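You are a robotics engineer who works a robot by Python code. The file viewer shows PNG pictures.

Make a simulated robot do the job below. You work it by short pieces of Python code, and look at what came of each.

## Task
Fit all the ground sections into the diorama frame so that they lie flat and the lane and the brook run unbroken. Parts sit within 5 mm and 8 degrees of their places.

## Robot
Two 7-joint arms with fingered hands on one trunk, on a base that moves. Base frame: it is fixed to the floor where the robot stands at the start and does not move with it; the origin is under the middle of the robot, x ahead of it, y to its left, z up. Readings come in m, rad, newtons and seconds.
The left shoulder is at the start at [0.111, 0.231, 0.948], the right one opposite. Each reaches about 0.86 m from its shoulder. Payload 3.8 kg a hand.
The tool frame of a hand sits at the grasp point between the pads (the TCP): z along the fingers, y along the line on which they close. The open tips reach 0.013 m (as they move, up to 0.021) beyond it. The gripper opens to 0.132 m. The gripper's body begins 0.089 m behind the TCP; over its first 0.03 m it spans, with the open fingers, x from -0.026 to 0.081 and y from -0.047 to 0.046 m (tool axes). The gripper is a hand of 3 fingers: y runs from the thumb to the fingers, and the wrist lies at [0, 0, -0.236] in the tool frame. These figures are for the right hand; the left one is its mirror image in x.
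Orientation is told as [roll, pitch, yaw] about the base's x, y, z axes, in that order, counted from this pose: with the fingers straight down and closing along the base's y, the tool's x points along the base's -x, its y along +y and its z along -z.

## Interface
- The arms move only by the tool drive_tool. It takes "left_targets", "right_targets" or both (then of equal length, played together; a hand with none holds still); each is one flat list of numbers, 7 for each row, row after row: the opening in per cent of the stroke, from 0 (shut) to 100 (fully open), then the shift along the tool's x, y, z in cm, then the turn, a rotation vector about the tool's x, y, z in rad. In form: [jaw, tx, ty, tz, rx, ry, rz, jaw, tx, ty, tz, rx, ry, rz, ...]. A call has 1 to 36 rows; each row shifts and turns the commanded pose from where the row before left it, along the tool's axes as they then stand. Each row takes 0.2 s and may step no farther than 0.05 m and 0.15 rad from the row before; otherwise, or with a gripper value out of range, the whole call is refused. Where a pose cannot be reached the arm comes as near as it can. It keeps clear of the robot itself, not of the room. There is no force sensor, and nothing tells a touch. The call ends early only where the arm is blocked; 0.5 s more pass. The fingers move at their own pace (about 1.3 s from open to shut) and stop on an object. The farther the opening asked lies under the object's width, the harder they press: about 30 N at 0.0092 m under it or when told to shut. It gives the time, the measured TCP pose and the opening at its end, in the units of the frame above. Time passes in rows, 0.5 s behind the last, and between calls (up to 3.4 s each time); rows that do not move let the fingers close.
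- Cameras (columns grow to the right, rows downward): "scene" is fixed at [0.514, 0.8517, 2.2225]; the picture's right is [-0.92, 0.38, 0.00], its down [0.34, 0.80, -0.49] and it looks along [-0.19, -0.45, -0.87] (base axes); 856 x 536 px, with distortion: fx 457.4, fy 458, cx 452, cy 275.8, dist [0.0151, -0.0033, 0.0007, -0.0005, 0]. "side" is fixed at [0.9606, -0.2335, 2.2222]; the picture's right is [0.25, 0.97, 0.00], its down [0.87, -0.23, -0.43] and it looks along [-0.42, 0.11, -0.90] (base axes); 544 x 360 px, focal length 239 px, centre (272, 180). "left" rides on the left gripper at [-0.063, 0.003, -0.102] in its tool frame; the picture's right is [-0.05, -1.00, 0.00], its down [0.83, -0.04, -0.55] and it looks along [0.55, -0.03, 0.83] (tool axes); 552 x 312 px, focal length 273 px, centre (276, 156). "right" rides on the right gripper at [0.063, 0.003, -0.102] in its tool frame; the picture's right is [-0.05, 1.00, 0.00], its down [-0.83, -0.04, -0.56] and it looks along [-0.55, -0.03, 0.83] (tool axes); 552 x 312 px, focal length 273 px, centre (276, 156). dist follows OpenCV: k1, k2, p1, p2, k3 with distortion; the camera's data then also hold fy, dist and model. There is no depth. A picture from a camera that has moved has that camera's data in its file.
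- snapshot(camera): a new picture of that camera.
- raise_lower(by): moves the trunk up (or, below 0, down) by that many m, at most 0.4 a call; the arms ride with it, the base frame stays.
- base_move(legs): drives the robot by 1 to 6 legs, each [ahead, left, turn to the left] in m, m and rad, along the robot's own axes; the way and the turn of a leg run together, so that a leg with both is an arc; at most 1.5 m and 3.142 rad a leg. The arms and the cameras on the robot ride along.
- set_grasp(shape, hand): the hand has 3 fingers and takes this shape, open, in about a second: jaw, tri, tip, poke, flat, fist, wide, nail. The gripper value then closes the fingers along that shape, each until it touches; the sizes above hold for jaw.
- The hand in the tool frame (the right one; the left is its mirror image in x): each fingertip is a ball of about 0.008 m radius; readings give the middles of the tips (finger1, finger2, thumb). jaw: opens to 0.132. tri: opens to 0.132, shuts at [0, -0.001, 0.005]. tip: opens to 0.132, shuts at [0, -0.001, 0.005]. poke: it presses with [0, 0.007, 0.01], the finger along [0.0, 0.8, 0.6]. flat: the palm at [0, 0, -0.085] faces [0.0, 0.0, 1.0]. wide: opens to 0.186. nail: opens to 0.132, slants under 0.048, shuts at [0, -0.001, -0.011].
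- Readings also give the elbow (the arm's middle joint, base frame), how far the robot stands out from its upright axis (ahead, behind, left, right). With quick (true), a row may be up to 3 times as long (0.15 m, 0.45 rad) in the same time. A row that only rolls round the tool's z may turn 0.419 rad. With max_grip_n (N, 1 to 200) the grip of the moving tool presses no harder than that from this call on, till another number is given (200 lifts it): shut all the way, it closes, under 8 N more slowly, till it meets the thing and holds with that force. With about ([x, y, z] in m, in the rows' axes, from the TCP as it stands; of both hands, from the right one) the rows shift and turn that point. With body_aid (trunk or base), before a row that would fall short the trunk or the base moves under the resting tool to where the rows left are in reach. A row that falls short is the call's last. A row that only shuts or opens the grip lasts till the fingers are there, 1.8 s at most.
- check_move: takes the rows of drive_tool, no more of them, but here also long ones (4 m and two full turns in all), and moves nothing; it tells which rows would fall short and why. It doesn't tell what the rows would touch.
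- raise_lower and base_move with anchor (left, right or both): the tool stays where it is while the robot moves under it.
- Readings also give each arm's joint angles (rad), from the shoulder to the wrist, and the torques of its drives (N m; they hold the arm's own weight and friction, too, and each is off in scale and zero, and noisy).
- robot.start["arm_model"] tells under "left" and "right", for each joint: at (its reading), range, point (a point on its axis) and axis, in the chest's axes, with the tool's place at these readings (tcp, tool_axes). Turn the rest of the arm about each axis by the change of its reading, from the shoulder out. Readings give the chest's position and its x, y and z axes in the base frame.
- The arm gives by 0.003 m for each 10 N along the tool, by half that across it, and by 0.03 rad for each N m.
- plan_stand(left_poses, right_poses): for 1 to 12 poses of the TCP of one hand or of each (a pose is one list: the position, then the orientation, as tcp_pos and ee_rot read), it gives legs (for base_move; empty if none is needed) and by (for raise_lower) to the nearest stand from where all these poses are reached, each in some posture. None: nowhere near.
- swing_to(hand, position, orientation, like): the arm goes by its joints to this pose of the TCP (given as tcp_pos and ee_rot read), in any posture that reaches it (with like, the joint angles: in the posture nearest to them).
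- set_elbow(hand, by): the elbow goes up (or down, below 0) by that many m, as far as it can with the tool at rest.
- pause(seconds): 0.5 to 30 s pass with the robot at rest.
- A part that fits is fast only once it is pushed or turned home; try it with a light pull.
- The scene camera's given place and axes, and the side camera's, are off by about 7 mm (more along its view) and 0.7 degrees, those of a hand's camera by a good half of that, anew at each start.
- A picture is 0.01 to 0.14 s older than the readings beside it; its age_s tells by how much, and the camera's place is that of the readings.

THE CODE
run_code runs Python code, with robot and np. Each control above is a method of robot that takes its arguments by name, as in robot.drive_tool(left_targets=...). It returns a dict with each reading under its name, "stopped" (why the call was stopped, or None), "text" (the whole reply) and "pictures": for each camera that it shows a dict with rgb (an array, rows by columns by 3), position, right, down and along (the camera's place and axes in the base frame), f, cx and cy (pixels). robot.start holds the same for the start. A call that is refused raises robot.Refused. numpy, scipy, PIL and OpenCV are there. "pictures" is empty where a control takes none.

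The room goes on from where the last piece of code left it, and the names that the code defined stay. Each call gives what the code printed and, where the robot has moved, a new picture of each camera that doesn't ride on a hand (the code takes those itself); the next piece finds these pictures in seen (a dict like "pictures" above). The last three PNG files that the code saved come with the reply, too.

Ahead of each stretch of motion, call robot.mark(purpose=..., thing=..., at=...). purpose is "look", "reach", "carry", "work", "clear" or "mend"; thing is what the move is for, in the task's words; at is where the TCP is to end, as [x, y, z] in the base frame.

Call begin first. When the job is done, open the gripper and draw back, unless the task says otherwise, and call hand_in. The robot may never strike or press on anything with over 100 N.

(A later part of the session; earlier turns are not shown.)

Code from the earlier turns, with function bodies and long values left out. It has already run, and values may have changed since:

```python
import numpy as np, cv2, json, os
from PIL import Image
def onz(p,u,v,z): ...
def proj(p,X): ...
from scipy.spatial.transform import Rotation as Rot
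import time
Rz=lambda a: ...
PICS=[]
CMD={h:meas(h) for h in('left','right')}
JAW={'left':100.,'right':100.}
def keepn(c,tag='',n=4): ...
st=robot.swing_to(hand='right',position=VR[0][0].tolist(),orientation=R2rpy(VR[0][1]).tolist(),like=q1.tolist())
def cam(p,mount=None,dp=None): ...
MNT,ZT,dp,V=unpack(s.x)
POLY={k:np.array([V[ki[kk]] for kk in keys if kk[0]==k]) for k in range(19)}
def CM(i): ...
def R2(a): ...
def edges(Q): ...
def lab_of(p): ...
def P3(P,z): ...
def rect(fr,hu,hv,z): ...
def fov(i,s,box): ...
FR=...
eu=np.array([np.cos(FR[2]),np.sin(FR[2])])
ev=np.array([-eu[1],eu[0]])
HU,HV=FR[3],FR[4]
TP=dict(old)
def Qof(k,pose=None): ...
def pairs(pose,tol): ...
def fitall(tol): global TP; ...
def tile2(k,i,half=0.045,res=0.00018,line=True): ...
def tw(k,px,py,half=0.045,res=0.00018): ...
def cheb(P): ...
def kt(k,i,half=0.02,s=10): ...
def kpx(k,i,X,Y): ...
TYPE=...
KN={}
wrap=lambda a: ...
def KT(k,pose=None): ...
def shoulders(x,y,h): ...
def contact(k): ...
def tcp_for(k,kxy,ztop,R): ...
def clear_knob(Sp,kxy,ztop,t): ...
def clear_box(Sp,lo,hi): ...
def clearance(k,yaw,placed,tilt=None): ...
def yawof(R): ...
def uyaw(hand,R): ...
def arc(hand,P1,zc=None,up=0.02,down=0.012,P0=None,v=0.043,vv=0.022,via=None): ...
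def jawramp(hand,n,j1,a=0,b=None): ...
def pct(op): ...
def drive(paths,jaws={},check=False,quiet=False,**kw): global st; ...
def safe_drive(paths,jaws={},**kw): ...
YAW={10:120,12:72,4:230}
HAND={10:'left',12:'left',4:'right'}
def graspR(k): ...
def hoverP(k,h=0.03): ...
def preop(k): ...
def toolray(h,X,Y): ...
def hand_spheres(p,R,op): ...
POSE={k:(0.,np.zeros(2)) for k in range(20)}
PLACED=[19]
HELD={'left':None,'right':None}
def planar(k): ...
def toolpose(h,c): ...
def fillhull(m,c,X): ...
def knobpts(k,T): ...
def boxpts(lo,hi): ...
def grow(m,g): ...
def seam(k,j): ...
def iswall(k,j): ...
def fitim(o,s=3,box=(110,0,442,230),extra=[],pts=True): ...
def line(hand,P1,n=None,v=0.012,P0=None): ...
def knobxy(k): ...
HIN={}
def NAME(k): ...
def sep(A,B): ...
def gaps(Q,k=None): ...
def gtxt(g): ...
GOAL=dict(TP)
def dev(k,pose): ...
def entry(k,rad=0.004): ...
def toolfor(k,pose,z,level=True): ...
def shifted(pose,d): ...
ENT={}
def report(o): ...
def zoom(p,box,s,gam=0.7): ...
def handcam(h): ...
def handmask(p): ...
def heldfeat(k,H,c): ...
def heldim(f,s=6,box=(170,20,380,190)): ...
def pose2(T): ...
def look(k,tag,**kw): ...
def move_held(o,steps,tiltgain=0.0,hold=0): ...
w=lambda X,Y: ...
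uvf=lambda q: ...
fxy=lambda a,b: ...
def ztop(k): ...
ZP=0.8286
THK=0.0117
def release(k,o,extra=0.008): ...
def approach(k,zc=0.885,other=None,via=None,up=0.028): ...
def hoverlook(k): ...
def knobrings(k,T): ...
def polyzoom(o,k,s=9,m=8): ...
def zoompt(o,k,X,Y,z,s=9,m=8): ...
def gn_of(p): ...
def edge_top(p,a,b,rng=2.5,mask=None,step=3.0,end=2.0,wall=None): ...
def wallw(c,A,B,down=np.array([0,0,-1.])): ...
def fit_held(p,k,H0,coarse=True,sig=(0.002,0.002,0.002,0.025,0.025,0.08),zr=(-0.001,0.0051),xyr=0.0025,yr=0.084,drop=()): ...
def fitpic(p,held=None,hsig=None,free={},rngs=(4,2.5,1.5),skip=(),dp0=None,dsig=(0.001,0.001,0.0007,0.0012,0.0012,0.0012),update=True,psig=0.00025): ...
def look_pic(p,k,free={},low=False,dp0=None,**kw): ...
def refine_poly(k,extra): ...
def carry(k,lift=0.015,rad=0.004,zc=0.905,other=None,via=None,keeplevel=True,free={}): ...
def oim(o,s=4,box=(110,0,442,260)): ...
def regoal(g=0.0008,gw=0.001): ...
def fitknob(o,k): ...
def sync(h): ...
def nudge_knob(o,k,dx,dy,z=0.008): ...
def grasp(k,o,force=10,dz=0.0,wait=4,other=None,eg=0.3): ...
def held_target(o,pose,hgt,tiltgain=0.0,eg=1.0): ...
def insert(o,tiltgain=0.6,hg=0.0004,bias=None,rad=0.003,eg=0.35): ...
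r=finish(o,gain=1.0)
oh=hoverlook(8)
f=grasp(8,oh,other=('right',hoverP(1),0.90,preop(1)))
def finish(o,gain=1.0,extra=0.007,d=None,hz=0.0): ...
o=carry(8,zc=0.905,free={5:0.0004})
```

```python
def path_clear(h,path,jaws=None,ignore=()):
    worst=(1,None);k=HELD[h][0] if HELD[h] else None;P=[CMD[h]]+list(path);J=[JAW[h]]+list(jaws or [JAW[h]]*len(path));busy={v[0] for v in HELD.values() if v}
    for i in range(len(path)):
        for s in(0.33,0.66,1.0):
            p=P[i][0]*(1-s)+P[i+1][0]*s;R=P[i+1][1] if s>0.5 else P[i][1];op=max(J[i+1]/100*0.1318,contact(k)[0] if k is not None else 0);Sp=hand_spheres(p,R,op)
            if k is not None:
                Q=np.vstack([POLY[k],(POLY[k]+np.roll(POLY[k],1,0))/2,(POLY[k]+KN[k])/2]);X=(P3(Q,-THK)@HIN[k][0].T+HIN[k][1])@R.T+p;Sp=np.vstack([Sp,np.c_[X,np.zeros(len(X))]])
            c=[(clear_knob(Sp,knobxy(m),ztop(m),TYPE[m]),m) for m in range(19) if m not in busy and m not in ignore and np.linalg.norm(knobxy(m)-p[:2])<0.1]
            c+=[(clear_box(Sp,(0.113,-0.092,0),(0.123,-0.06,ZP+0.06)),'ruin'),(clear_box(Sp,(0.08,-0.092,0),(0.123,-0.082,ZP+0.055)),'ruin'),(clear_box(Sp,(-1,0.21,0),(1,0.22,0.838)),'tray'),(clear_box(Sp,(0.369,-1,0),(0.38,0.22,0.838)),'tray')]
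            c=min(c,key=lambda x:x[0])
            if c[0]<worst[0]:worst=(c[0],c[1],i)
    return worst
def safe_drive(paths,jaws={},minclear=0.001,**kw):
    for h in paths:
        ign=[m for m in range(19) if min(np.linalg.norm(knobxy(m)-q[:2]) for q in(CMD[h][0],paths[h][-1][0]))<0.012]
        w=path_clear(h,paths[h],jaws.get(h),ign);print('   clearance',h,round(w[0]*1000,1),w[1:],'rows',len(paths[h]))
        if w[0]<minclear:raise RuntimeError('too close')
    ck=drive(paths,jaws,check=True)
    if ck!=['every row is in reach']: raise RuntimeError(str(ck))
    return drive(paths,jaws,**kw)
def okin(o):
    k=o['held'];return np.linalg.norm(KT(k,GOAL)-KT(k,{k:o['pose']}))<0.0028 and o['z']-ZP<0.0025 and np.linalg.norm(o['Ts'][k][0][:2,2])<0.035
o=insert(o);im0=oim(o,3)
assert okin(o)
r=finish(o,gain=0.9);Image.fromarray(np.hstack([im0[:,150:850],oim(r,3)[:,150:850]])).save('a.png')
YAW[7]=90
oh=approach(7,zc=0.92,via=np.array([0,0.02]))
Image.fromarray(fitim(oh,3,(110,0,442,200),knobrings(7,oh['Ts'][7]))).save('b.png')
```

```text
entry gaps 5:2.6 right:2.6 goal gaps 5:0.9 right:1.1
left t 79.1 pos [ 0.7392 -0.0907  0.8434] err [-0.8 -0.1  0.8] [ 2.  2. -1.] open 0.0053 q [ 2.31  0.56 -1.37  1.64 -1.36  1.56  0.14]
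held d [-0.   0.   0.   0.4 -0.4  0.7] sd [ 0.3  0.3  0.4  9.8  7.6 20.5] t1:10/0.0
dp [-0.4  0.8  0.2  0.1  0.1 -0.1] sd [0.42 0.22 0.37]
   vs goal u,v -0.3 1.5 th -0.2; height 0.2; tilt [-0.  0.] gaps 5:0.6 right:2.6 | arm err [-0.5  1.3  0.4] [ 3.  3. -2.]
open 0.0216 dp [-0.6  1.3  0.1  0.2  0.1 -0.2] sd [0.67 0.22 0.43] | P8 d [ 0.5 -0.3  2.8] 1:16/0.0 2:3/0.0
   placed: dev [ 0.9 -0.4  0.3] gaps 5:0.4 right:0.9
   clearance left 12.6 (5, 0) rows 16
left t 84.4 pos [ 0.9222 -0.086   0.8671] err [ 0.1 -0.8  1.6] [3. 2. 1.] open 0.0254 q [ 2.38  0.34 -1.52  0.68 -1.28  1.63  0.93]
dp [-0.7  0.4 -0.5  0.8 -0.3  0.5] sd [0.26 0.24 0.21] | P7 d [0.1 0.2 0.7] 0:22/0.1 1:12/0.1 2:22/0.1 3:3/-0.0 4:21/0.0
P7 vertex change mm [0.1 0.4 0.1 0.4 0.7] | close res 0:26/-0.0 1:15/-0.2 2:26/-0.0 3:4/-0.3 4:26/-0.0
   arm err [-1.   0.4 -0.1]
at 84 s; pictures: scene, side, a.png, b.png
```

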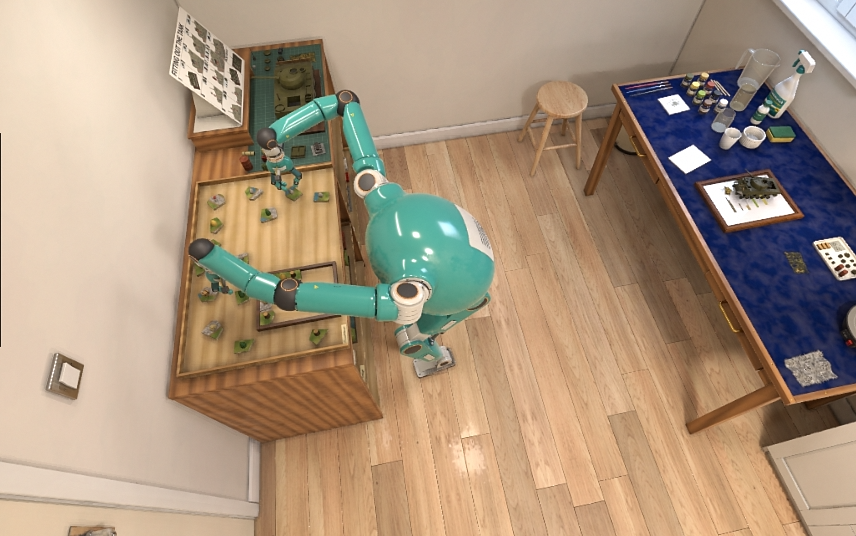

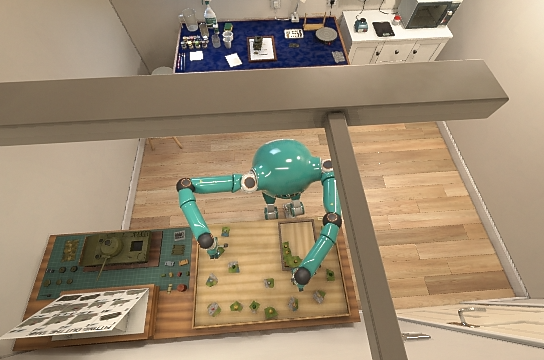

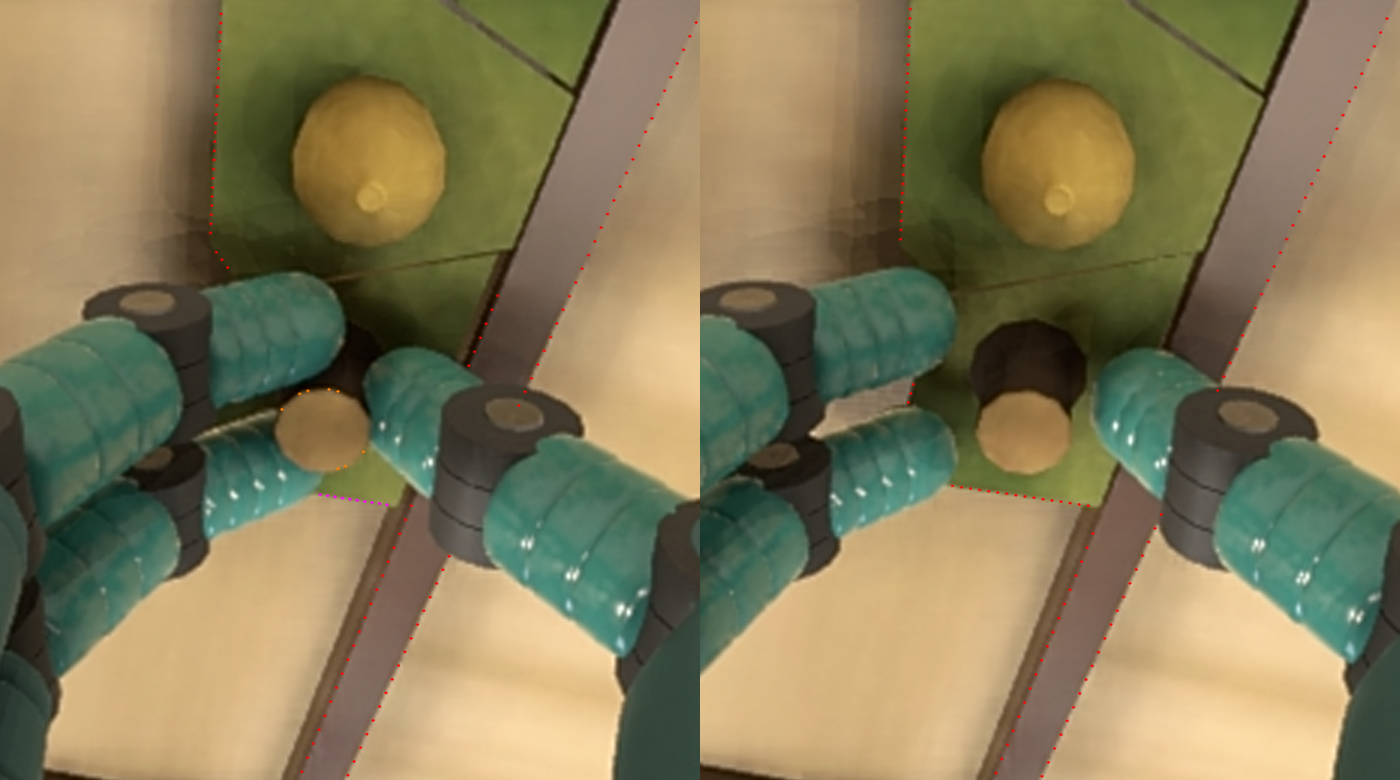

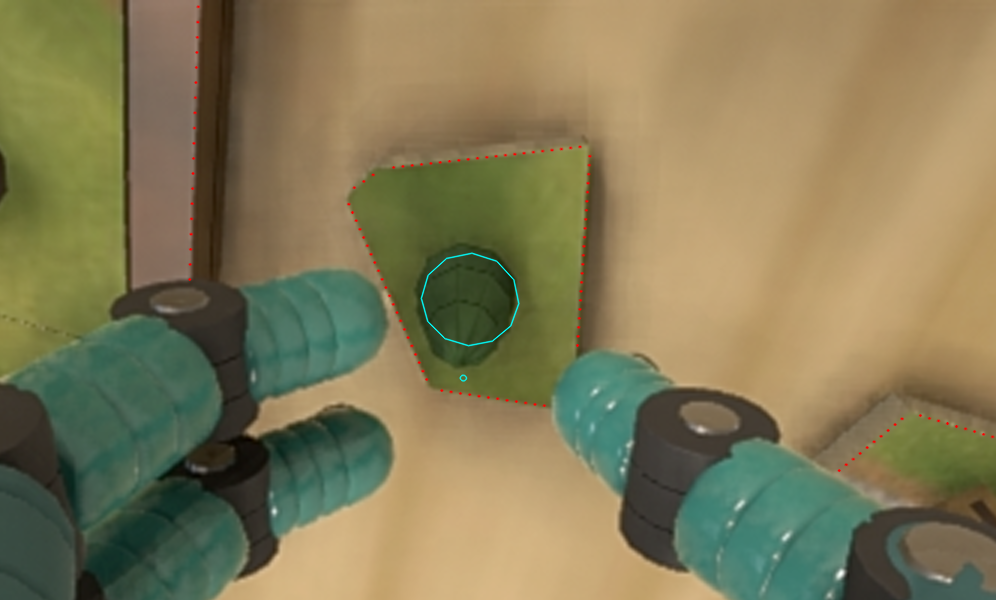

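```python
nudge_knob(oh,7,-0.8,-2.8,0.0)
f=grasp(7,oh)
Image.fromarray(heldim(f,4,(150,30,410,230))).save('a.png')
```

```text
clearance left 11.9 ('ruin', 3) rows 9
left t 87.3 pos [ 0.9224 -0.0845  0.8357] err [ 0.4 -1.1  0.4] [3. 2. 1.] open 0.0075 q [ 2.33  0.35 -1.53  0.72 -1.3   1.58  0.95]
tips [[-0.0122, 0.0116, 0.0047], [0.0117, 0.0087, 0.0049], [-0.0006, -0.0123, 0.004]]
held d [-0.9 -0.7 -0.1 11.6  2.4 51.6] sd [ 0.2  0.2  0.4 16.9 10.2  7.4] t0:21/-0.0 t1:12/-0.1 t2:8/0.1 t3:5/-0.7 t4:31/0.0 b4:18/0.1
tool-target mm [ 0.6 -0.2  0.5] arm err [ 0.3 -0.1  0.8] knob in tool [-1.   1.9 15.2] expected open 0.0111
at 87 s; pictures: scene, side, a.png
```

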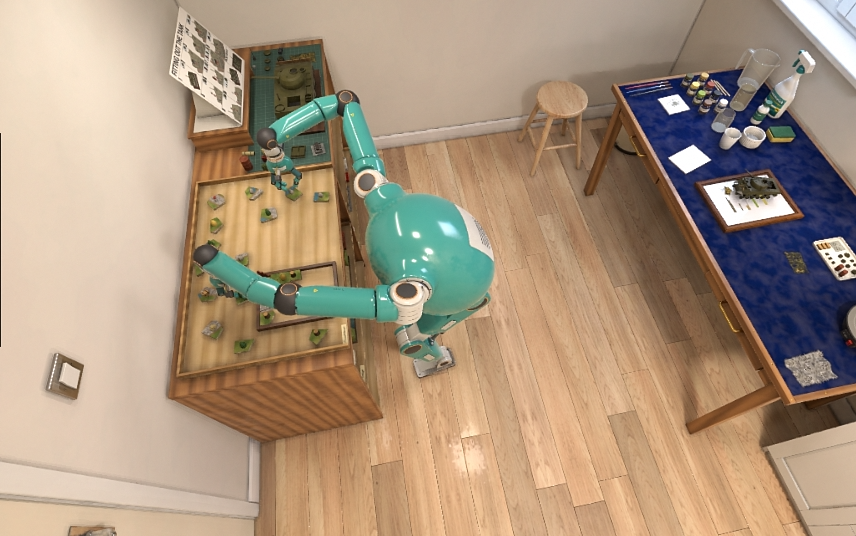

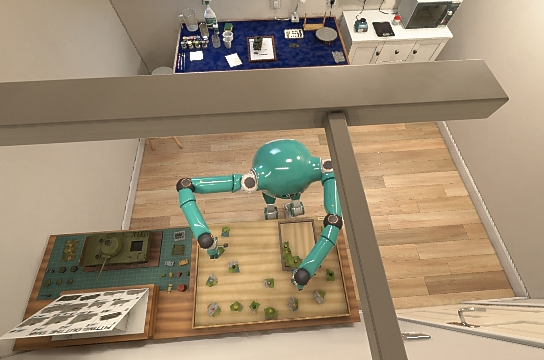

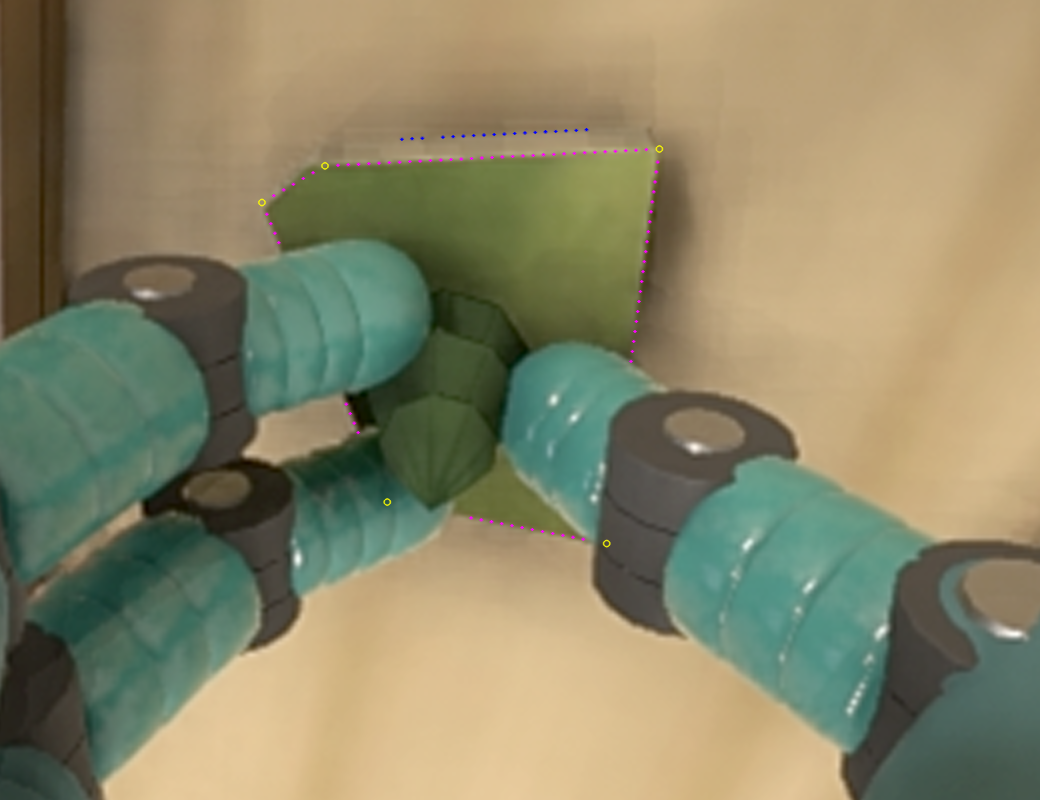

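```python
def carry(k,lift=0.015,rad=0.004,zc=0.905,other=None,via=None,free={},up=0.03,down=0.025):
    h=HAND[k];regoal();d=entry(k,rad);print('goal dev',dev(k,GOAL[k]),'gaps',gtxt(gaps(Qof(k,GOAL),k)),'| entry',(np.array([d@eu,d@ev])*1000).round(1),gtxt(gaps(Qof(k,GOAL)+d,k)))
    P=toolfor(k,shifted(GOAL[k],d),ZP+lift,level=CMD[h][1]);ENT[k]=d
    n,s=arc(h,P,zc=zc,up=up,down=down,via=via);paths={};jaws={}
    if other:
        h2,P2,zc2,j2=other;n2,s2=arc(h2,P2,zc=zc2,up=0.028);n=max(n,n2);paths[h2]=s2(n);jaws[h2]=jawramp(h2,n,j2,n//2,n)
    paths[h]=s(n);robot.mark(purpose="carry",thing=NAME(k),at=toolfor(k,GOAL[k],ZP)[0].tolist())
    safe_drive(paths,jaws);return look(k,'over',free=free)
o=carry(7,zc=0.92,via=np.array([0,0.05]),up=0.045,free={8:0.0004})
Image.fromarray(oim(o,3)).save('a.png')
```

```text
goal dev [ 0.6 -0.1  0.1] gaps 8:1.2 right:1.1 | entry [-3.1  2.6] 8:4.0 right:3.7
   clearance left 18.9 ('ruin', 0) rows 19
left t 91.6 pos [ 0.6847 -0.0791  0.8584] err [-1.8 -0.2 -0.4] [-2.  3.  1.] open 0.0074 q [ 2.33  0.6  -1.32  1.84 -1.33  1.55  0.09]
held d [-0.   0.2  0.1  3.5  9.8 10.8] sd [ 0.2  0.3  0.4 20.6 11.   8.2] t0:21/-0.0 t1:12/-0.0 t2:8/0.1 t3:5/-0.4 t4:31/-0.0 b4:29/0.2
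dp [-0.4 -1.3  1.4  0.4  0.7 -0.2] sd [0.41 0.44 0.44] | P8 d [-0.1  0.5  1.1] 1:25/-0.0 2:3/-0.1
   vs goal u,v -4.0 0.6 th -0.5; height 15.5; tilt [1.4 0.9] gaps 8:4.8 right:1.6 | arm err [-1.  -1.8  0.6] [-4.  5.  3.]
at 92 s; pictures: scene, side, a.png
```

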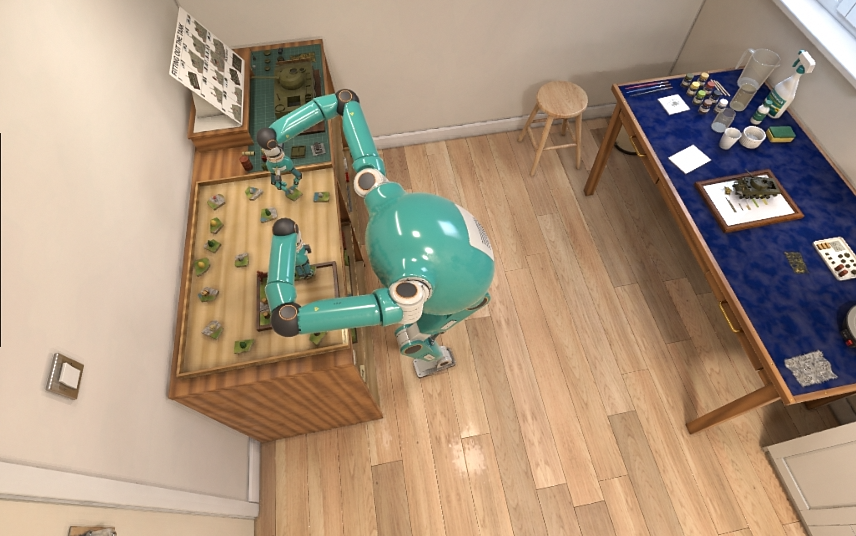

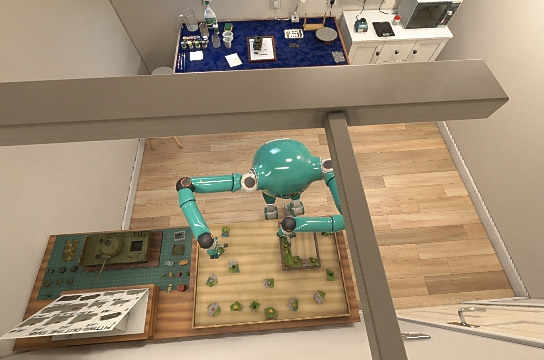

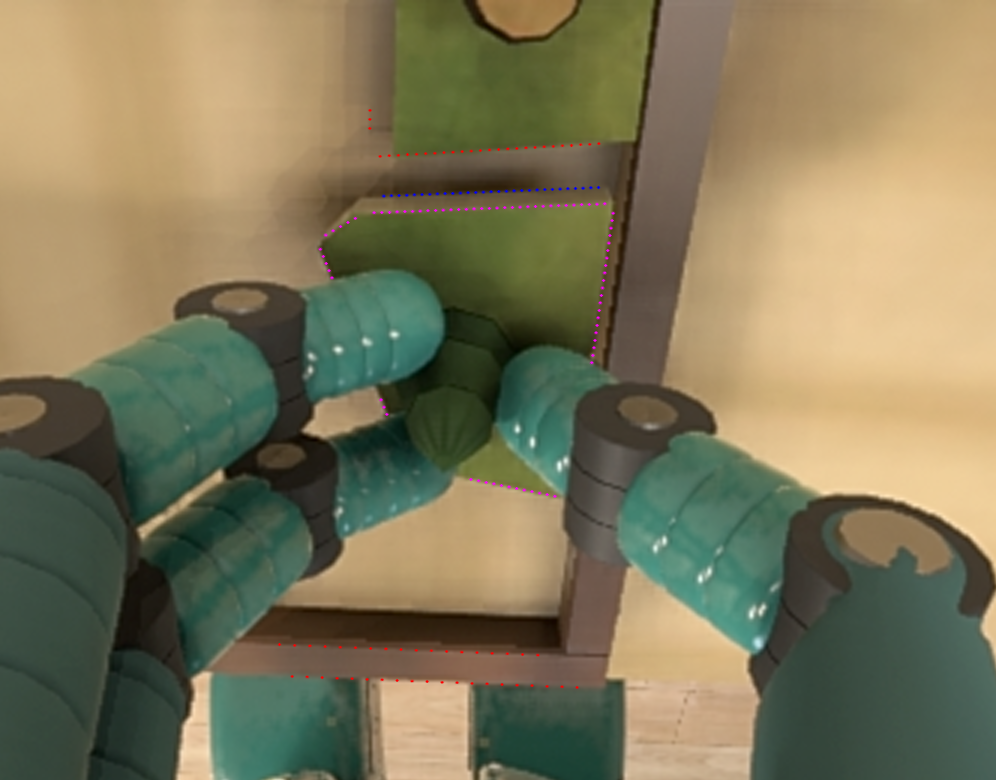

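```python
fitpic0=fitpic
def coarse_dp(p,held=None,skip=(),R=0.0045,center=None):
    h=p['cam'];c=cam(p,MNT[h]);m=handmask(p).astype(np.uint8);busy={v[0] for v in HELD.values() if v}|set(skip)
    if held:
        tp,tR=toolpose(h,c);busy.add(held[0]);X=(np.vstack([P3(POLY[held[0]],0),P3(POLY[held[0]],-THK)])@held[1].T+held[2])@tR.T+tp;fillhull(m,c,X)
    fillhull(m,c,boxpts((0.111,-0.093,ZP),(0.124,-0.058,ZP+0.062)));fillhull(m,c,boxpts((0.078,-0.093,ZP),(0.124,-0.08,ZP+0.055)))
    segs=[]
    for k in range(20):
        if k in busy:continue
        T=planar(k);X=P3(POLY[k],0)@T[0].T+T[1]
        if np.linalg.norm(X.mean(0)-c['position'])>0.3:continue
        if k<19:fillhull(m,c,knobpts(k,T))
        segs+=[(a,b,1) for j,(a,b) in enumerate(edges(X)) if not(k in PLACED and(seam(k,j) or iswall(k,j)))]
    for w in(0,1):segs+=[(a,b,0) for a,b in edges(rect(FR,HU+w*FR[5],HV+w*FR[5],FR[6]))]
    m=grow(m,5);X=[];Nn=[];Gs=[]
    for A,B,gq in segs:
        t=np.arange(0.002,np.linalg.norm(B-A)-0.001,0.002)/np.linalg.norm(B-A);Y=A+np.outer(t,B-A);ok=(Y-c['position'])@c['along']>0.04;Y=Y[ok]
        if not len(Y):continue
        uv=proj(c,Y);d=proj(c,Y+(B-A)*1e-3)-uv;d/=np.linalg.norm(d,axis=1)[:,None];ok=(uv[:,0]>8)&(uv[:,0]<543)&(uv[:,1]>8)&(uv[:,1]<303);ok[ok]&=~m[uv[ok,1].astype(int),uv[ok,0].astype(int)]
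        X+=list(Y[ok]);Nn+=list(np.c_[-d[:,1],d[:,0]][ok]);Gs+=[gq]*ok.sum()
    if len(X)<10:return np.zeros(6)
    X=np.array(X);Nn=np.array(Nn);Gs=np.array(Gs);L=cv2.GaussianBlur(np.dstack([lab_of(p),gn_of(p)[...,0]]),(0,0),0.9);gx=cv2.Sobel(L,cv2.CV_32F,1,0)/8;gy=cv2.Sobel(L,cv2.CV_32F,0,1)/8
    g1=np.arange(-R,R+1e-6,0.0005);G=np.array(np.meshgrid(g1,g1,np.arange(-0.002,0.0021,0.0005))).reshape(3,-1).T;uv=proj(c,X[None]-G[:,None]).astype(np.float32)
    gg=cv2.remap(gx,uv[...,0],uv[...,1],cv2.INTER_LINEAR)*Nn[:,:1]+cv2.remap(gy,uv[...,0],uv[...,1],cv2.INTER_LINEAR)*Nn[:,1:]
    s=(np.minimum(np.linalg.norm(gg[...,:3],axis=2),6)+Gs*np.clip(gg[...,3],0,8)).mean(1)*(1-0.004*((G/[0.0015,0.0015,0.0008])**2).sum(1));return np.r_[G[s.argmax()],0,0,0]
def fitpic(p,held=None,skip=(),dp0=None,rngs=(2.5,1.5),dsig=(0.0015,0.0015,0.0008,0.0012,0.0012,0.0012),**kw):
    return fitpic0(p,held=held,skip=skip,dp0=coarse_dp(p,held,skip),rngs=rngs,dsig=dsig,**kw)
POSE[8]=pose2(r['Ts'][8])
t=time.time();o=look_pic(o['p'],7,coarse=False,free={8:0.0004});print(time.time()-t)
Image.fromarray(oim(o,3)).save('a.png')
```

```text
held d [ 0.   0.   0.   1.5  1.1 -0.3] sd [ 0.2  0.2  0.4 20.6 10.8  8.3] t0:21/-0.0 t1:13/-0.0 t2:8/0.0 t3:5/-0.4 t4:31/-0.0 b4:29/0.2
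dp [-0.8  2.2  0.3 -0.   0.5  0.3] sd [0.37 0.27 0.31] | P8 d [-0.5  0.   7.4] 1:25/-0.1 2:15/0.0
   vs goal u,v -5.0 3.8 th -0.4; height 14.4; tilt [1.4 1. ] gaps 8:5.0 right:4.8 | arm err [-1.4  1.6 -0.5] [-4.  5.  3.]
0.8496966361999512
at 92 s; pictures: a.png
```

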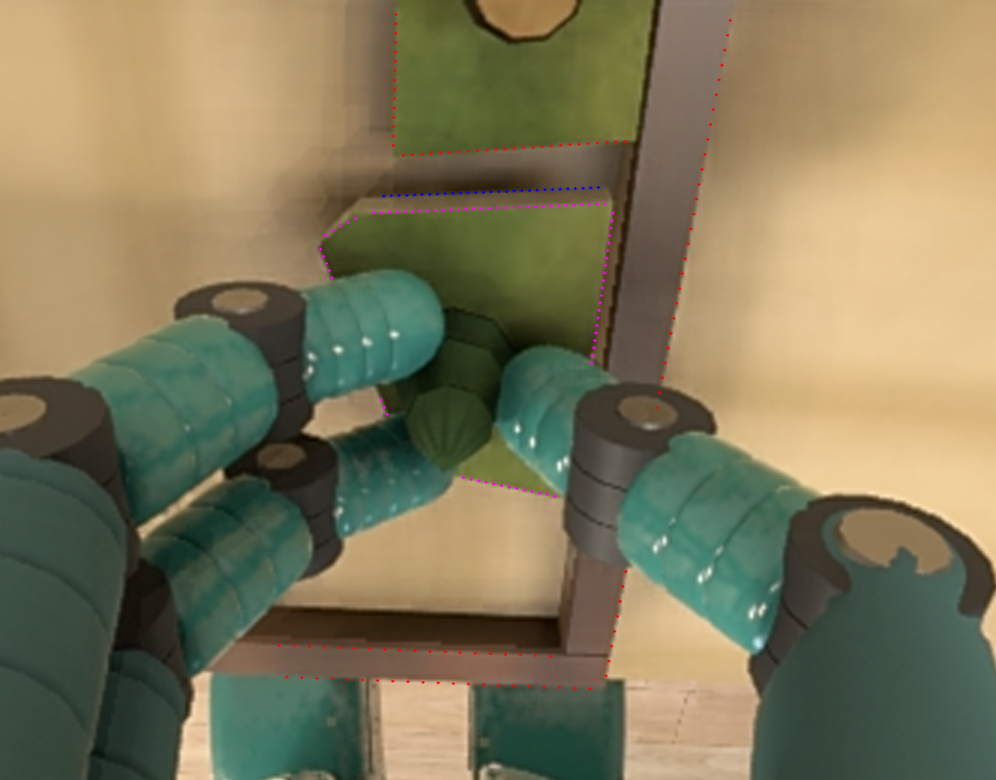

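```python
ERRM={'left':np.array([0.0,0.0012,0.0003]),'right':np.array([0.0001,0.0015,0.0005])}
def held_target(o,pose,hgt,tiltgain=0.0,eg=1.0):
    k=o['held'];h=HAND[k];p,R=CMD[h];Rk,tk=o['Ts'][k];kb=Rk@np.r_[KN[k],-THK/2]+tk
    D=Rz(wrap(pose[0]-o['pose'][0]))
    if tiltgain:D=D@Rot.from_rotvec(tiltgain*np.cross(Rk[:,2],[0,0,1])).as_matrix()
    want=np.r_[KT(k,{k:pose}),ZP+hgt-THK/2];tp=o['tool'][0]
    return want+D@(tp-kb)-(ERRM[h]+eg*(tp-p-ERRM[h])),D@R
def place(o,gain=0.9,fn='a.png',**kw):
    o=insert(o,**kw);im0=oim(o,3)
    if not okin(o):
        Image.fromarray(im0).save(fn);globals()['o']=o;raise RuntimeError('check before release')
    r=finish(o,gain=gain);Image.fromarray(np.hstack([im0[:,100:900],oim(r,3)[:,100:900]])).save(fn);return r
r=place(o,tiltgain=0.5)
oh=hoverlook(1)
Image.fromarray(fitim(oh,3,(110,0,442,200),knobrings(1,oh['Ts'][1]))).save('b.png')
```

```text
entry gaps 8:3.0 right:3.0 goal gaps 8:0.9 right:1.1
left t 93.0 pos [ 0.6887 -0.0828  0.8445] err [-0.6  0.8  0.2] [ 0.  3. -7.] open 0.0075 q [ 2.31  0.57 -1.35  1.82 -1.36  1.54  0.1 ]
held d [-0.   0.1 -0.1  1.3  1.9 -3.7] sd [0.2 0.2 0.4 9.4 9.2 8.8] t1:13/-0.1 t2:9/-0.0 t3:5/-0.3
dp [-0.6  1.3 -0.2  0.1  0.1 -0.1] sd [0.71 0.25 0.52]
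   vs goal u,v 0.0 1.0 th -0.3; height 0.4; tilt [0.8 0.3] gaps 8:0.7 right:1.9 | arm err [-0.3  2.1 -0.1] [ 1.  4. -5.]
open 0.0177 dp [ 0.4  0.2 -0.5  0.  -0.1 -0. ] sd [0.65 0.24 0.5 ] | P7 d [ -0.2  -0.  -14. ] 1:11/-0.0 2:5/-0.0
   placed: dev [ 0.1 -0.2 -0.6] gaps 8:0.9 right:0.7
dp [ 0.7  0.5 -0.3  0.2  0.3  0. ] sd [0.3  0.26 0.22] | P1 d [-0.3  0.   2.4] 0:4/0.1 1:14/0.1 2:32/0.0 3:28/0.1 4:25/-0.0
P1 vertex change mm [0.1 0.1 0.  0.1 0.1] | close res 0:4/-0.0 1:16/0.1 2:39/-0.0 3:34/0.0 4:30/-0.0
   arm err [-2.1 -0.4 -1.4]
at 95 s; pictures: scene, side, a.png, b.png
```

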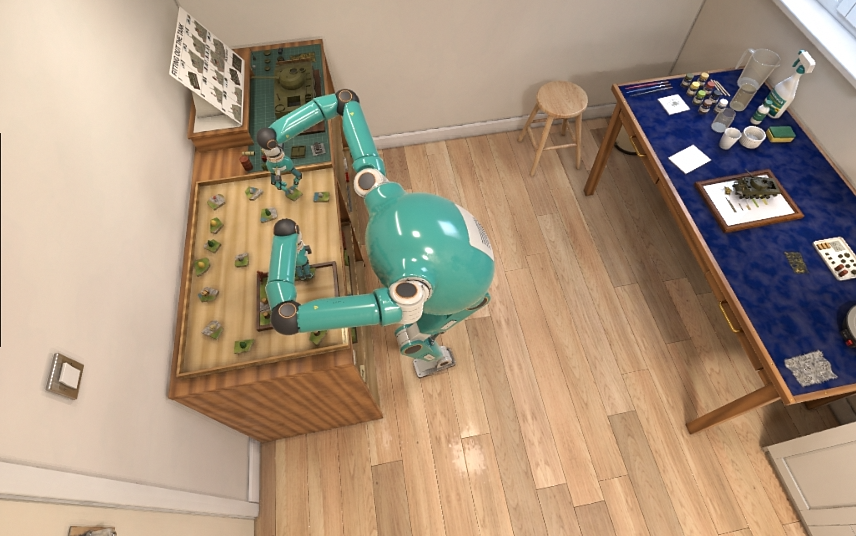

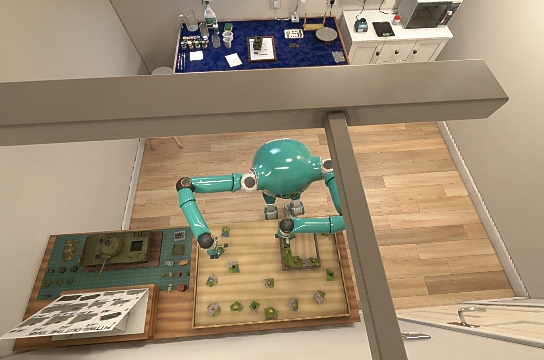

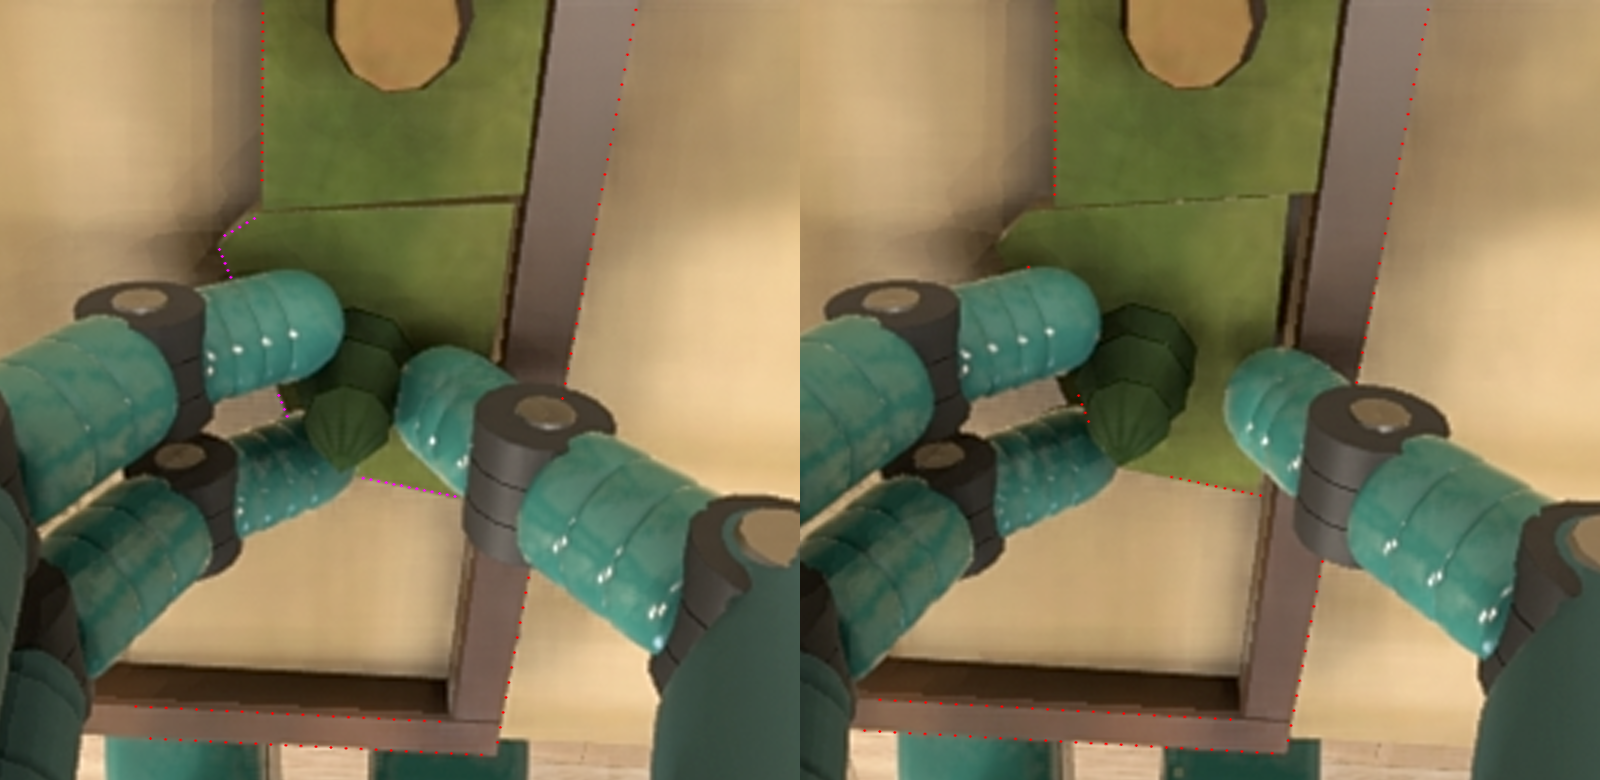

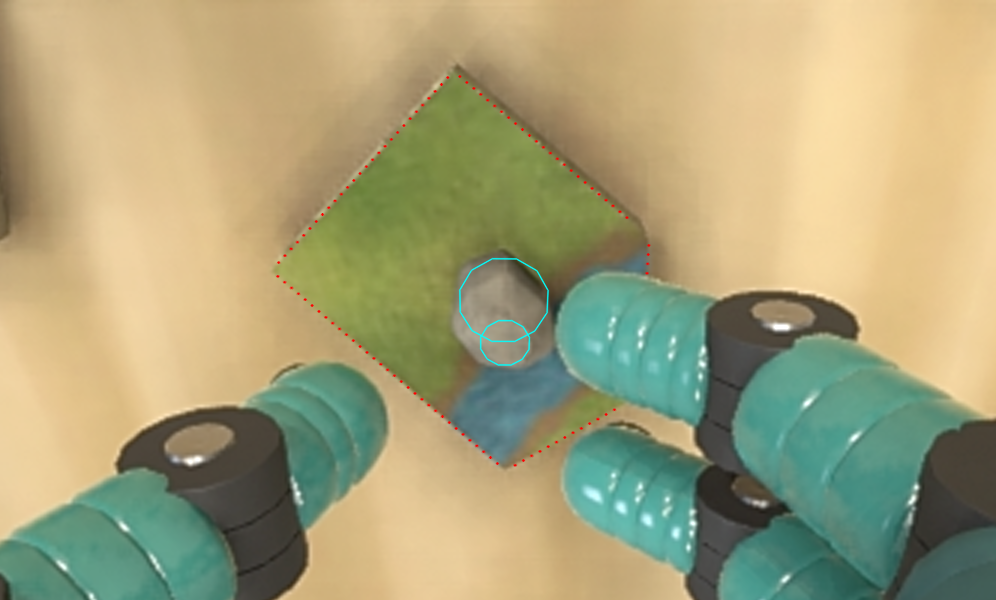

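```python
print(st['left_fingertips'],st['left_opening'],[ (q['tag'],q['state']['left_fingertips']) for q in PICS[-4:] if q['cam']=='left'])
def locate(p,k,xyr=0.006,yr=0.1):
    g=fitpic(p,skip=(k,));tp,tR=g['tool'];T=planar(k);H0=(tR.T@T[0],tR.T@(T[1]-tp))
    f=fit_held(p,k,H0,sig=(0.01,0.01,0.0003,0.003,0.003,0.1),zr=(0,0.0001),xyr=xyr,yr=yr,drop=[('b',j) for j in range(8)]);R=tR@f['H'][0];t=tR@f['H'][1]+tp
    g['f']=f;g['pose']=pose2((R,t));g['H']=f['H'];print(f['txt']);return g
p=keepn('left','check7');g=locate(p,7);print(dev(7,g['pose']),gtxt(gaps(Qof(7,{7:g['pose']}),7)),(g['H'][0]@np.r_[KN[7],0.009]+g['H'][1]).round(4))
Image.fromarray(heldim(g['f'],6,(170,40,380,200))).save('a.png')
```

```text
[[-0.0123, 0.0178, 0.0048], [0.0124, 0.0167, 0.0052], [-0.0002, -0.0172, 0.0041]] 0.0177 [('over7', [[-0.0122, 0.0116, 0.0047], [0.0117, 0.0087, 0.0049], [-0.0006, -0.0123, 0.004]]), ('in7', [[-0.0122, 0.0116, 0.0047], [0.0117, 0.0087, 0.0049], [-0.0006, -0.0123, 0.004]]), ('free7', [[-0.0123, 0.0178, 0.0048], [0.0124, 0.0167, 0.0052], [-0.0002, -0.0172, 0.0041]])]
held d [ -0.2   2.8  -0.2   0.2   0.4 -35.6] sd [0.1 0.1 0.2 3.  2.9 5.5] t0:24/-0.1 t1:14/-0.2 t2:8/0.0 t3:5/-0.8 t4:31/-0.0
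[0.3 2.6 1.4] 8:0.4 right:3.4 [-0.0012  0.0054  0.0069]
at 95 s; pictures: a.png
```

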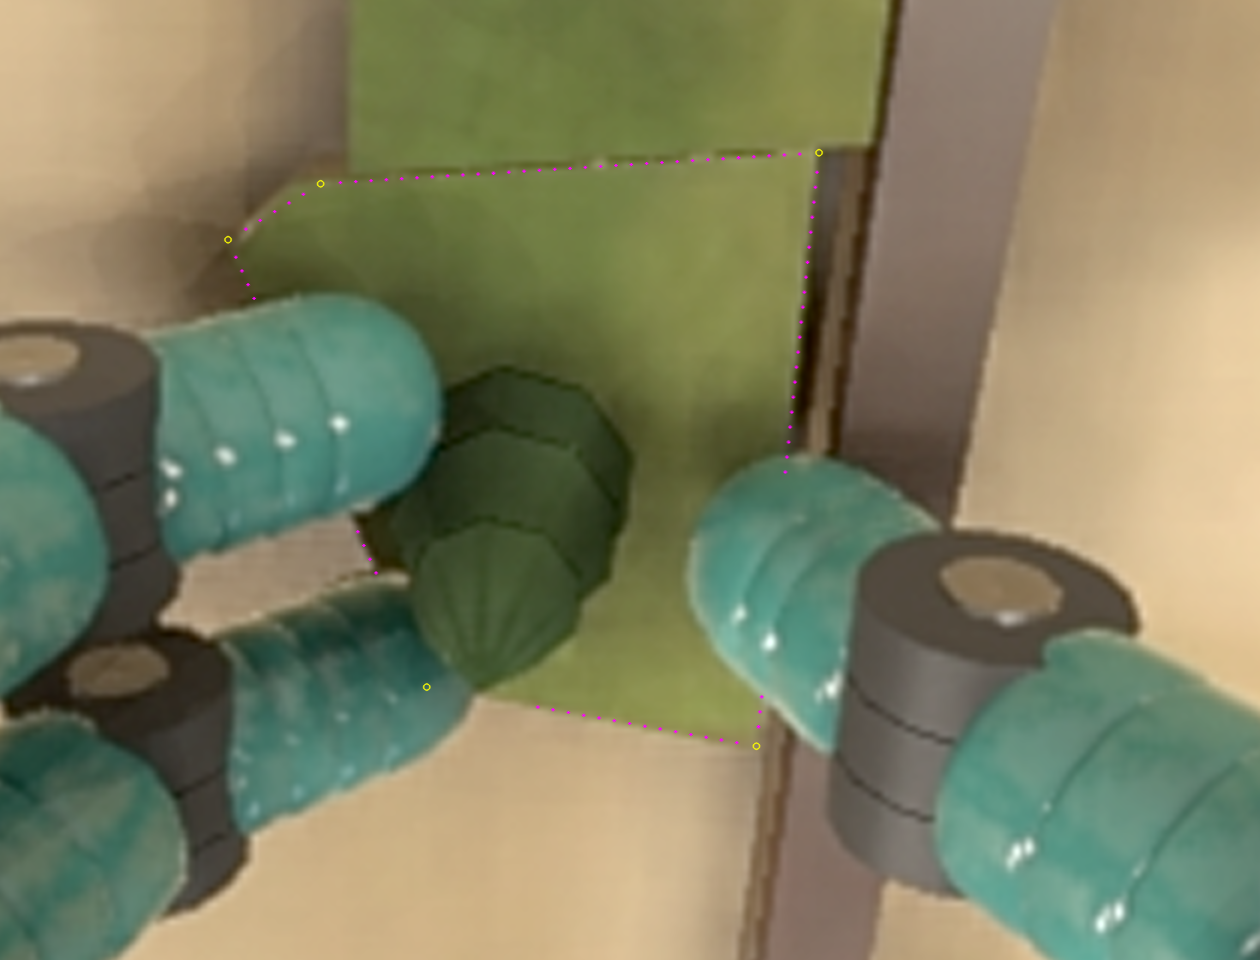

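```python
POSE[7]=g['pose']
p0,R=CMD['left'];d=-ev*0.0036+eu*0.0005
robot.mark(purpose="mend",thing=NAME(7),at=(p0+np.r_[d,0]).tolist())
drive({'left':line('left',(p0+np.r_[d,0],R),3)})
POSE[7]=shifted(POSE[7],-ev*0.0028)
p=keepn('left','check7');g=locate(p,7,0.004);print(dev(7,g['pose']),gtxt(gaps(Qof(7,{7:g['pose']}),7)),(g['H'][0]@np.r_[KN[7],0.009]+g['H'][1]).round(4))
Image.fromarray(heldim(g['f'],5,(170,40,380,200))).save('a.png')
```

```text
left t 96.0 pos [ 0.6875 -0.0878  0.8452] err [-1.5  0.3  1.3] [2. 1. 0.] open 0.0168 q [ 2.32  0.56 -1.35  1.81 -1.36  1.54  0.11]
held d [ 0.5 -0.5 -0.3  0.2  0.7 24.2] sd [0.1 0.1 0.2 3.  2.9 5.7] t0:22/-0.2 t1:13/-0.3 t2:8/-0.2 t3:5/-1.0 t4:31/-0.1
[-0.3 -0.7  0. ] 8:1.5 right:0.4 [-0.0007  0.0057  0.0066]
at 96 s; pictures: scene, side, a.png
```

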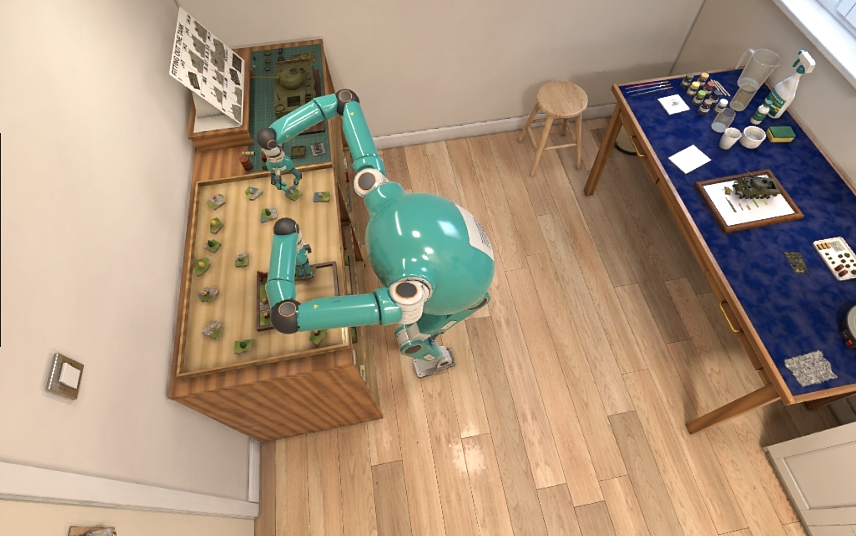

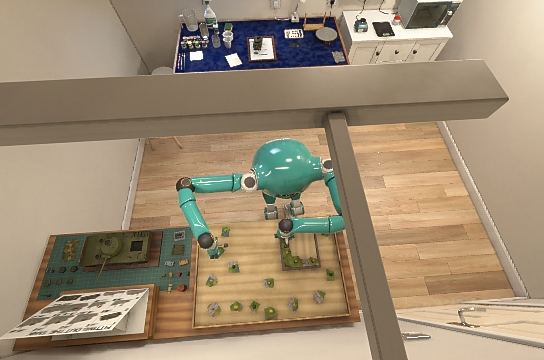

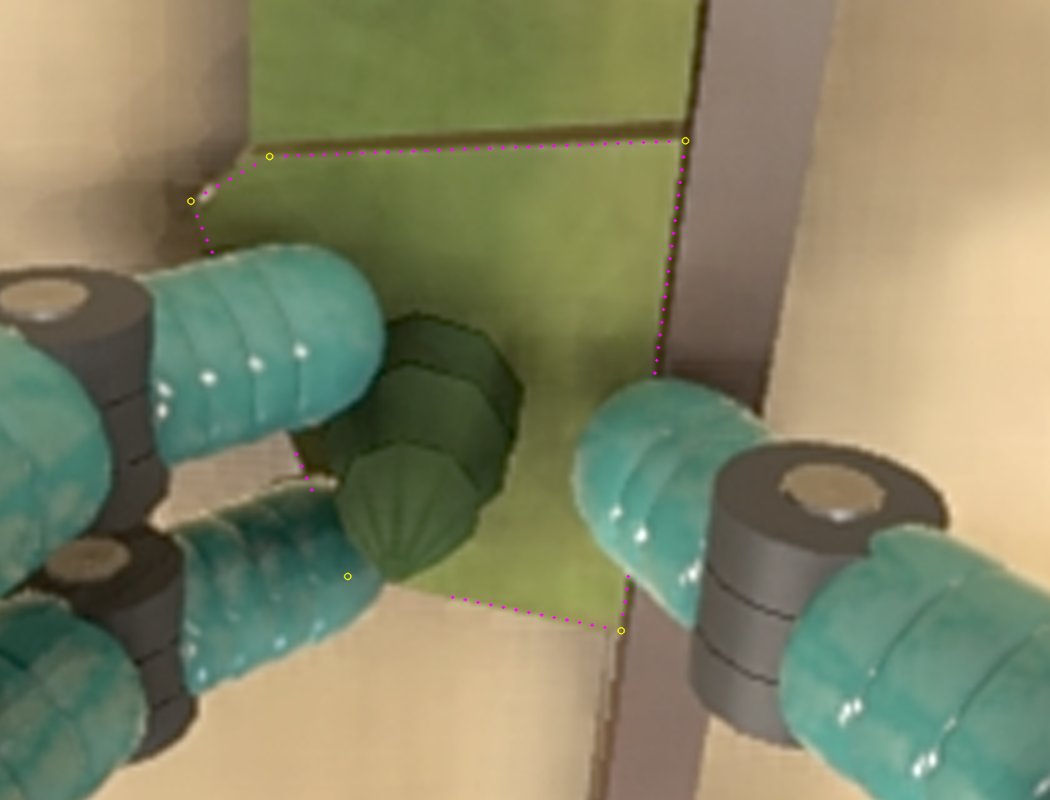

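```python
POSE[7]=g['pose']
def yawtable(k,placed,ys): print(k,'turn %.0f'%np.degrees(wrap(TP[k][0])),' '.join('%d:%d/%d'%(y,*[min(99,c*1000) for c in clearance(k,np.radians(y),placed)]) for y in ys))
PL=[10,12,4,5,8,7,1]
yawtable(1,PL[:-1],[250,258,266]);yawtable(9,PL,range(-100,181,20))
O2=[18,16,6,2,0,14,3,15,13,17,11];PL=PL+[9]
for n,k in enumerate(O2):yawtable(k,PL+O2[:n],range(0,360,20))
# long axes of the box knobs
c=CM(6);print('post',np.degrees(np.arctan2(*(onz(c,*kpx(18,6,1098,990),0.838)-onz(c,*kpx(18,6,975,1000),0.838))[1::-1])))
c=CM(9);print('crate',np.degrees(np.arctan2(*(onz(c,*kpx(14,9,1283,598),0.837)-onz(c,*kpx(14,9,1195,683),0.837))[1::-1])),'bags',np.degrees(np.arctan2(*(onz(c,*kpx(13,9,945,665),0.83)-onz(c,*kpx(13,9,1050,797),0.83))[1::-1])))
```

```text
1 turn 50 250:61/12 258:63/15 266:67/18
9 turn -176 -100:39/1 -80:29/8 -60:22/17 -40:18/20 -20:18/14 0:18/8 20:18/1 40:22/0 60:29/2 80:39/0 100:39/0 120:29/4 140:22/11 160:18/17 180:18/20
18 turn 59 0:60/5 20:52/5 40:42/10 60:36/17 80:34/14 100:36/7 120:42/8 140:53/7 160:59/1 180:51/3 200:42/3 220:37/1 240:35/7 260:37/5 280:35/7 300:37/6 320:42/5 340:51/11
16 turn 130 0:36/5 20:44/2 40:35/6 60:29/2 80:27/5 100:29/5 120:35/9 140:34/5 160:33/7 180:40/3 200:36/6 220:31/2 240:29/5 260:31/9 280:29/10 300:31/6 320:36/9 340:34/11
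6 turn -178 0:99/7 20:99/2 40:87/5 60:75/0 80:70/3 100:75/2 120:88/1 140:95/7 160:99/6 180:99/3 200:92/6 220:84/13 240:79/8 260:81/0 280:79/1 300:84/10 320:92/4 340:99/2
2 turn 92 0:77/13 20:74/18 40:80/12 60:93/11 80:99/14 100:99/10 120:99/13 140:94/11 160:87/13 180:83/12 200:84/12 220:83/17 240:88/14 260:96/11 280:99/15 300:99/12 320:99/17 340:89/12
0 turn -172 0:99/6 20:99/9 40:99/14 60:99/14 80:99/15 100:99/13 120:99/18 140:99/10 160:99/4 180:99/10 200:99/19 220:99/21 240:99/12 260:99/10 280:99/16 300:99/9 320:99/6 340:99/11
14 turn -157 0:50/-8 20:39/-5 40:30/2 60:24/9 80:22/7 100:24/10 120:30/11 140:40/2 160:49/-5 180:38/-2 200:28/6 220:21/13 240:19/9 260:20/6 280:19/6 300:21/0 320:28/-8 340:38/-4
3 turn 131 0:99/6 20:99/6 40:99/8 60:99/6 80:99/9 100:99/5 120:99/4 140:99/7 160:99/3 180:99/8 200:99/8 220:99/7 240:99/11 260:99/20 280:99/14 300:99/6 320:99/2 340:99/10
15 turn 79 0:26/17 20:17/19 40:9/21 60:4/14 80:3/11 100:4/14 120:9/11 140:17/13 160:26/15 180:17/18 200:8/16 220:3/17 240:2/24 260:3/16 280:2/12 300:3/14 320:8/21 340:17/21
13 turn 125 0:79/13 20:67/8 40:55/9 60:48/6 80:46/1 100:48/2 120:56/3 140:67/1 160:79/4 180:68/12 200:58/16 220:51/13 240:49/13 260:50/11 280:49/5 300:52/5 320:58/9 340:68/16
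17 turn 122 0:60/5 20:49/5 40:38/8 60:31/5 80:29/7 100:31/6 120:38/10 140:49/6 160:59/4 180:49/7 200:40/4 220:34/6 240:32/8 260:33/16 280:32/11 300:34/7 320:40/12 340:49/11
11 turn 42 0:16/1 20:16/8 40:19/2 60:26/3 80:35/-1 100:36/-5 120:26/-8 140:20/-1 160:16/-6 180:16/-7 200:20/-3 220:27/1 240:36/3 260:35/2 280:26/4 300:19/-2 320:16/-7 340:16/-5
post -98.9453017688656
crate -54.89693488886154 bags 29.853424805769297
at 96 s; pictures: none, as the robot has not moved
```

```python
arc0=arc;PRE={'left':np.zeros(3),'right':np.zeros(3)}
def arc(hand,P1,**kw):
    if 'P0' not in kw and PRE[hand].any(): kw['P0']=(CMD[hand][0]+PRE[hand],CMD[hand][1])
    return arc0(hand,P1,**kw)
drive0=drive
def drive(paths,jaws={},check=False,**kw):
    r=drive0(paths,jaws,check=check,**kw)
    if not check:
        for h in paths:PRE[h]=np.zeros(3)
    return r
PRE['left']=np.r_[ev*0.0025,0]
YAW[9]=-35;HAND[9]='left'
nudge_knob(oh,1,0,-1.0)
f=grasp(1,oh,other=('left',hoverP(9),0.905,preop(9)))
Image.fromarray(heldim(f,4,(150,0,410,230))).save('a.png')
```

```text
clearance left 25.0 (8, 0) rows 15
   clearance right 307.7 ('tray', 3) rows 15
left t 99.4 pos [0.9435 0.101  0.8654] err [-0.2 -1.2 -0.1] [-4.  1.  1.] open 0.0248 q [ 2.18  0.88 -1.31  1.2  -1.44  1.68 -1.28]
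right t 99.4 pos [ 0.6649 -0.4669  0.8364] err [-1.3  1.2  0.8] [-2.  1. -1.] open 0.0082 q [ 1.73  2.09 -1.22  2.02 -1.27  1.42 -2.63]
tips [[0.0118, 0.0098, 0.0046], [-0.0126, 0.013, 0.0059], [0.0003, -0.0131, 0.0037]]
held d [  0.7   0.3  -0.1  15.3  -1.  -78.3] sd [ 0.1  0.1  0.5 10.2 11.4  4.7] t1:6/0.1 t2:26/-0.1 t3:39/0.0 t4:39/-0.1 b4:12/0.1
tool-target mm [0.5 0.7 0.2] arm err [-0.1  0.6  0.1] knob in tool [-0.1  2.1 14.8] expected open 0.0099
at 99 s; pictures: scene, side, a.png
```

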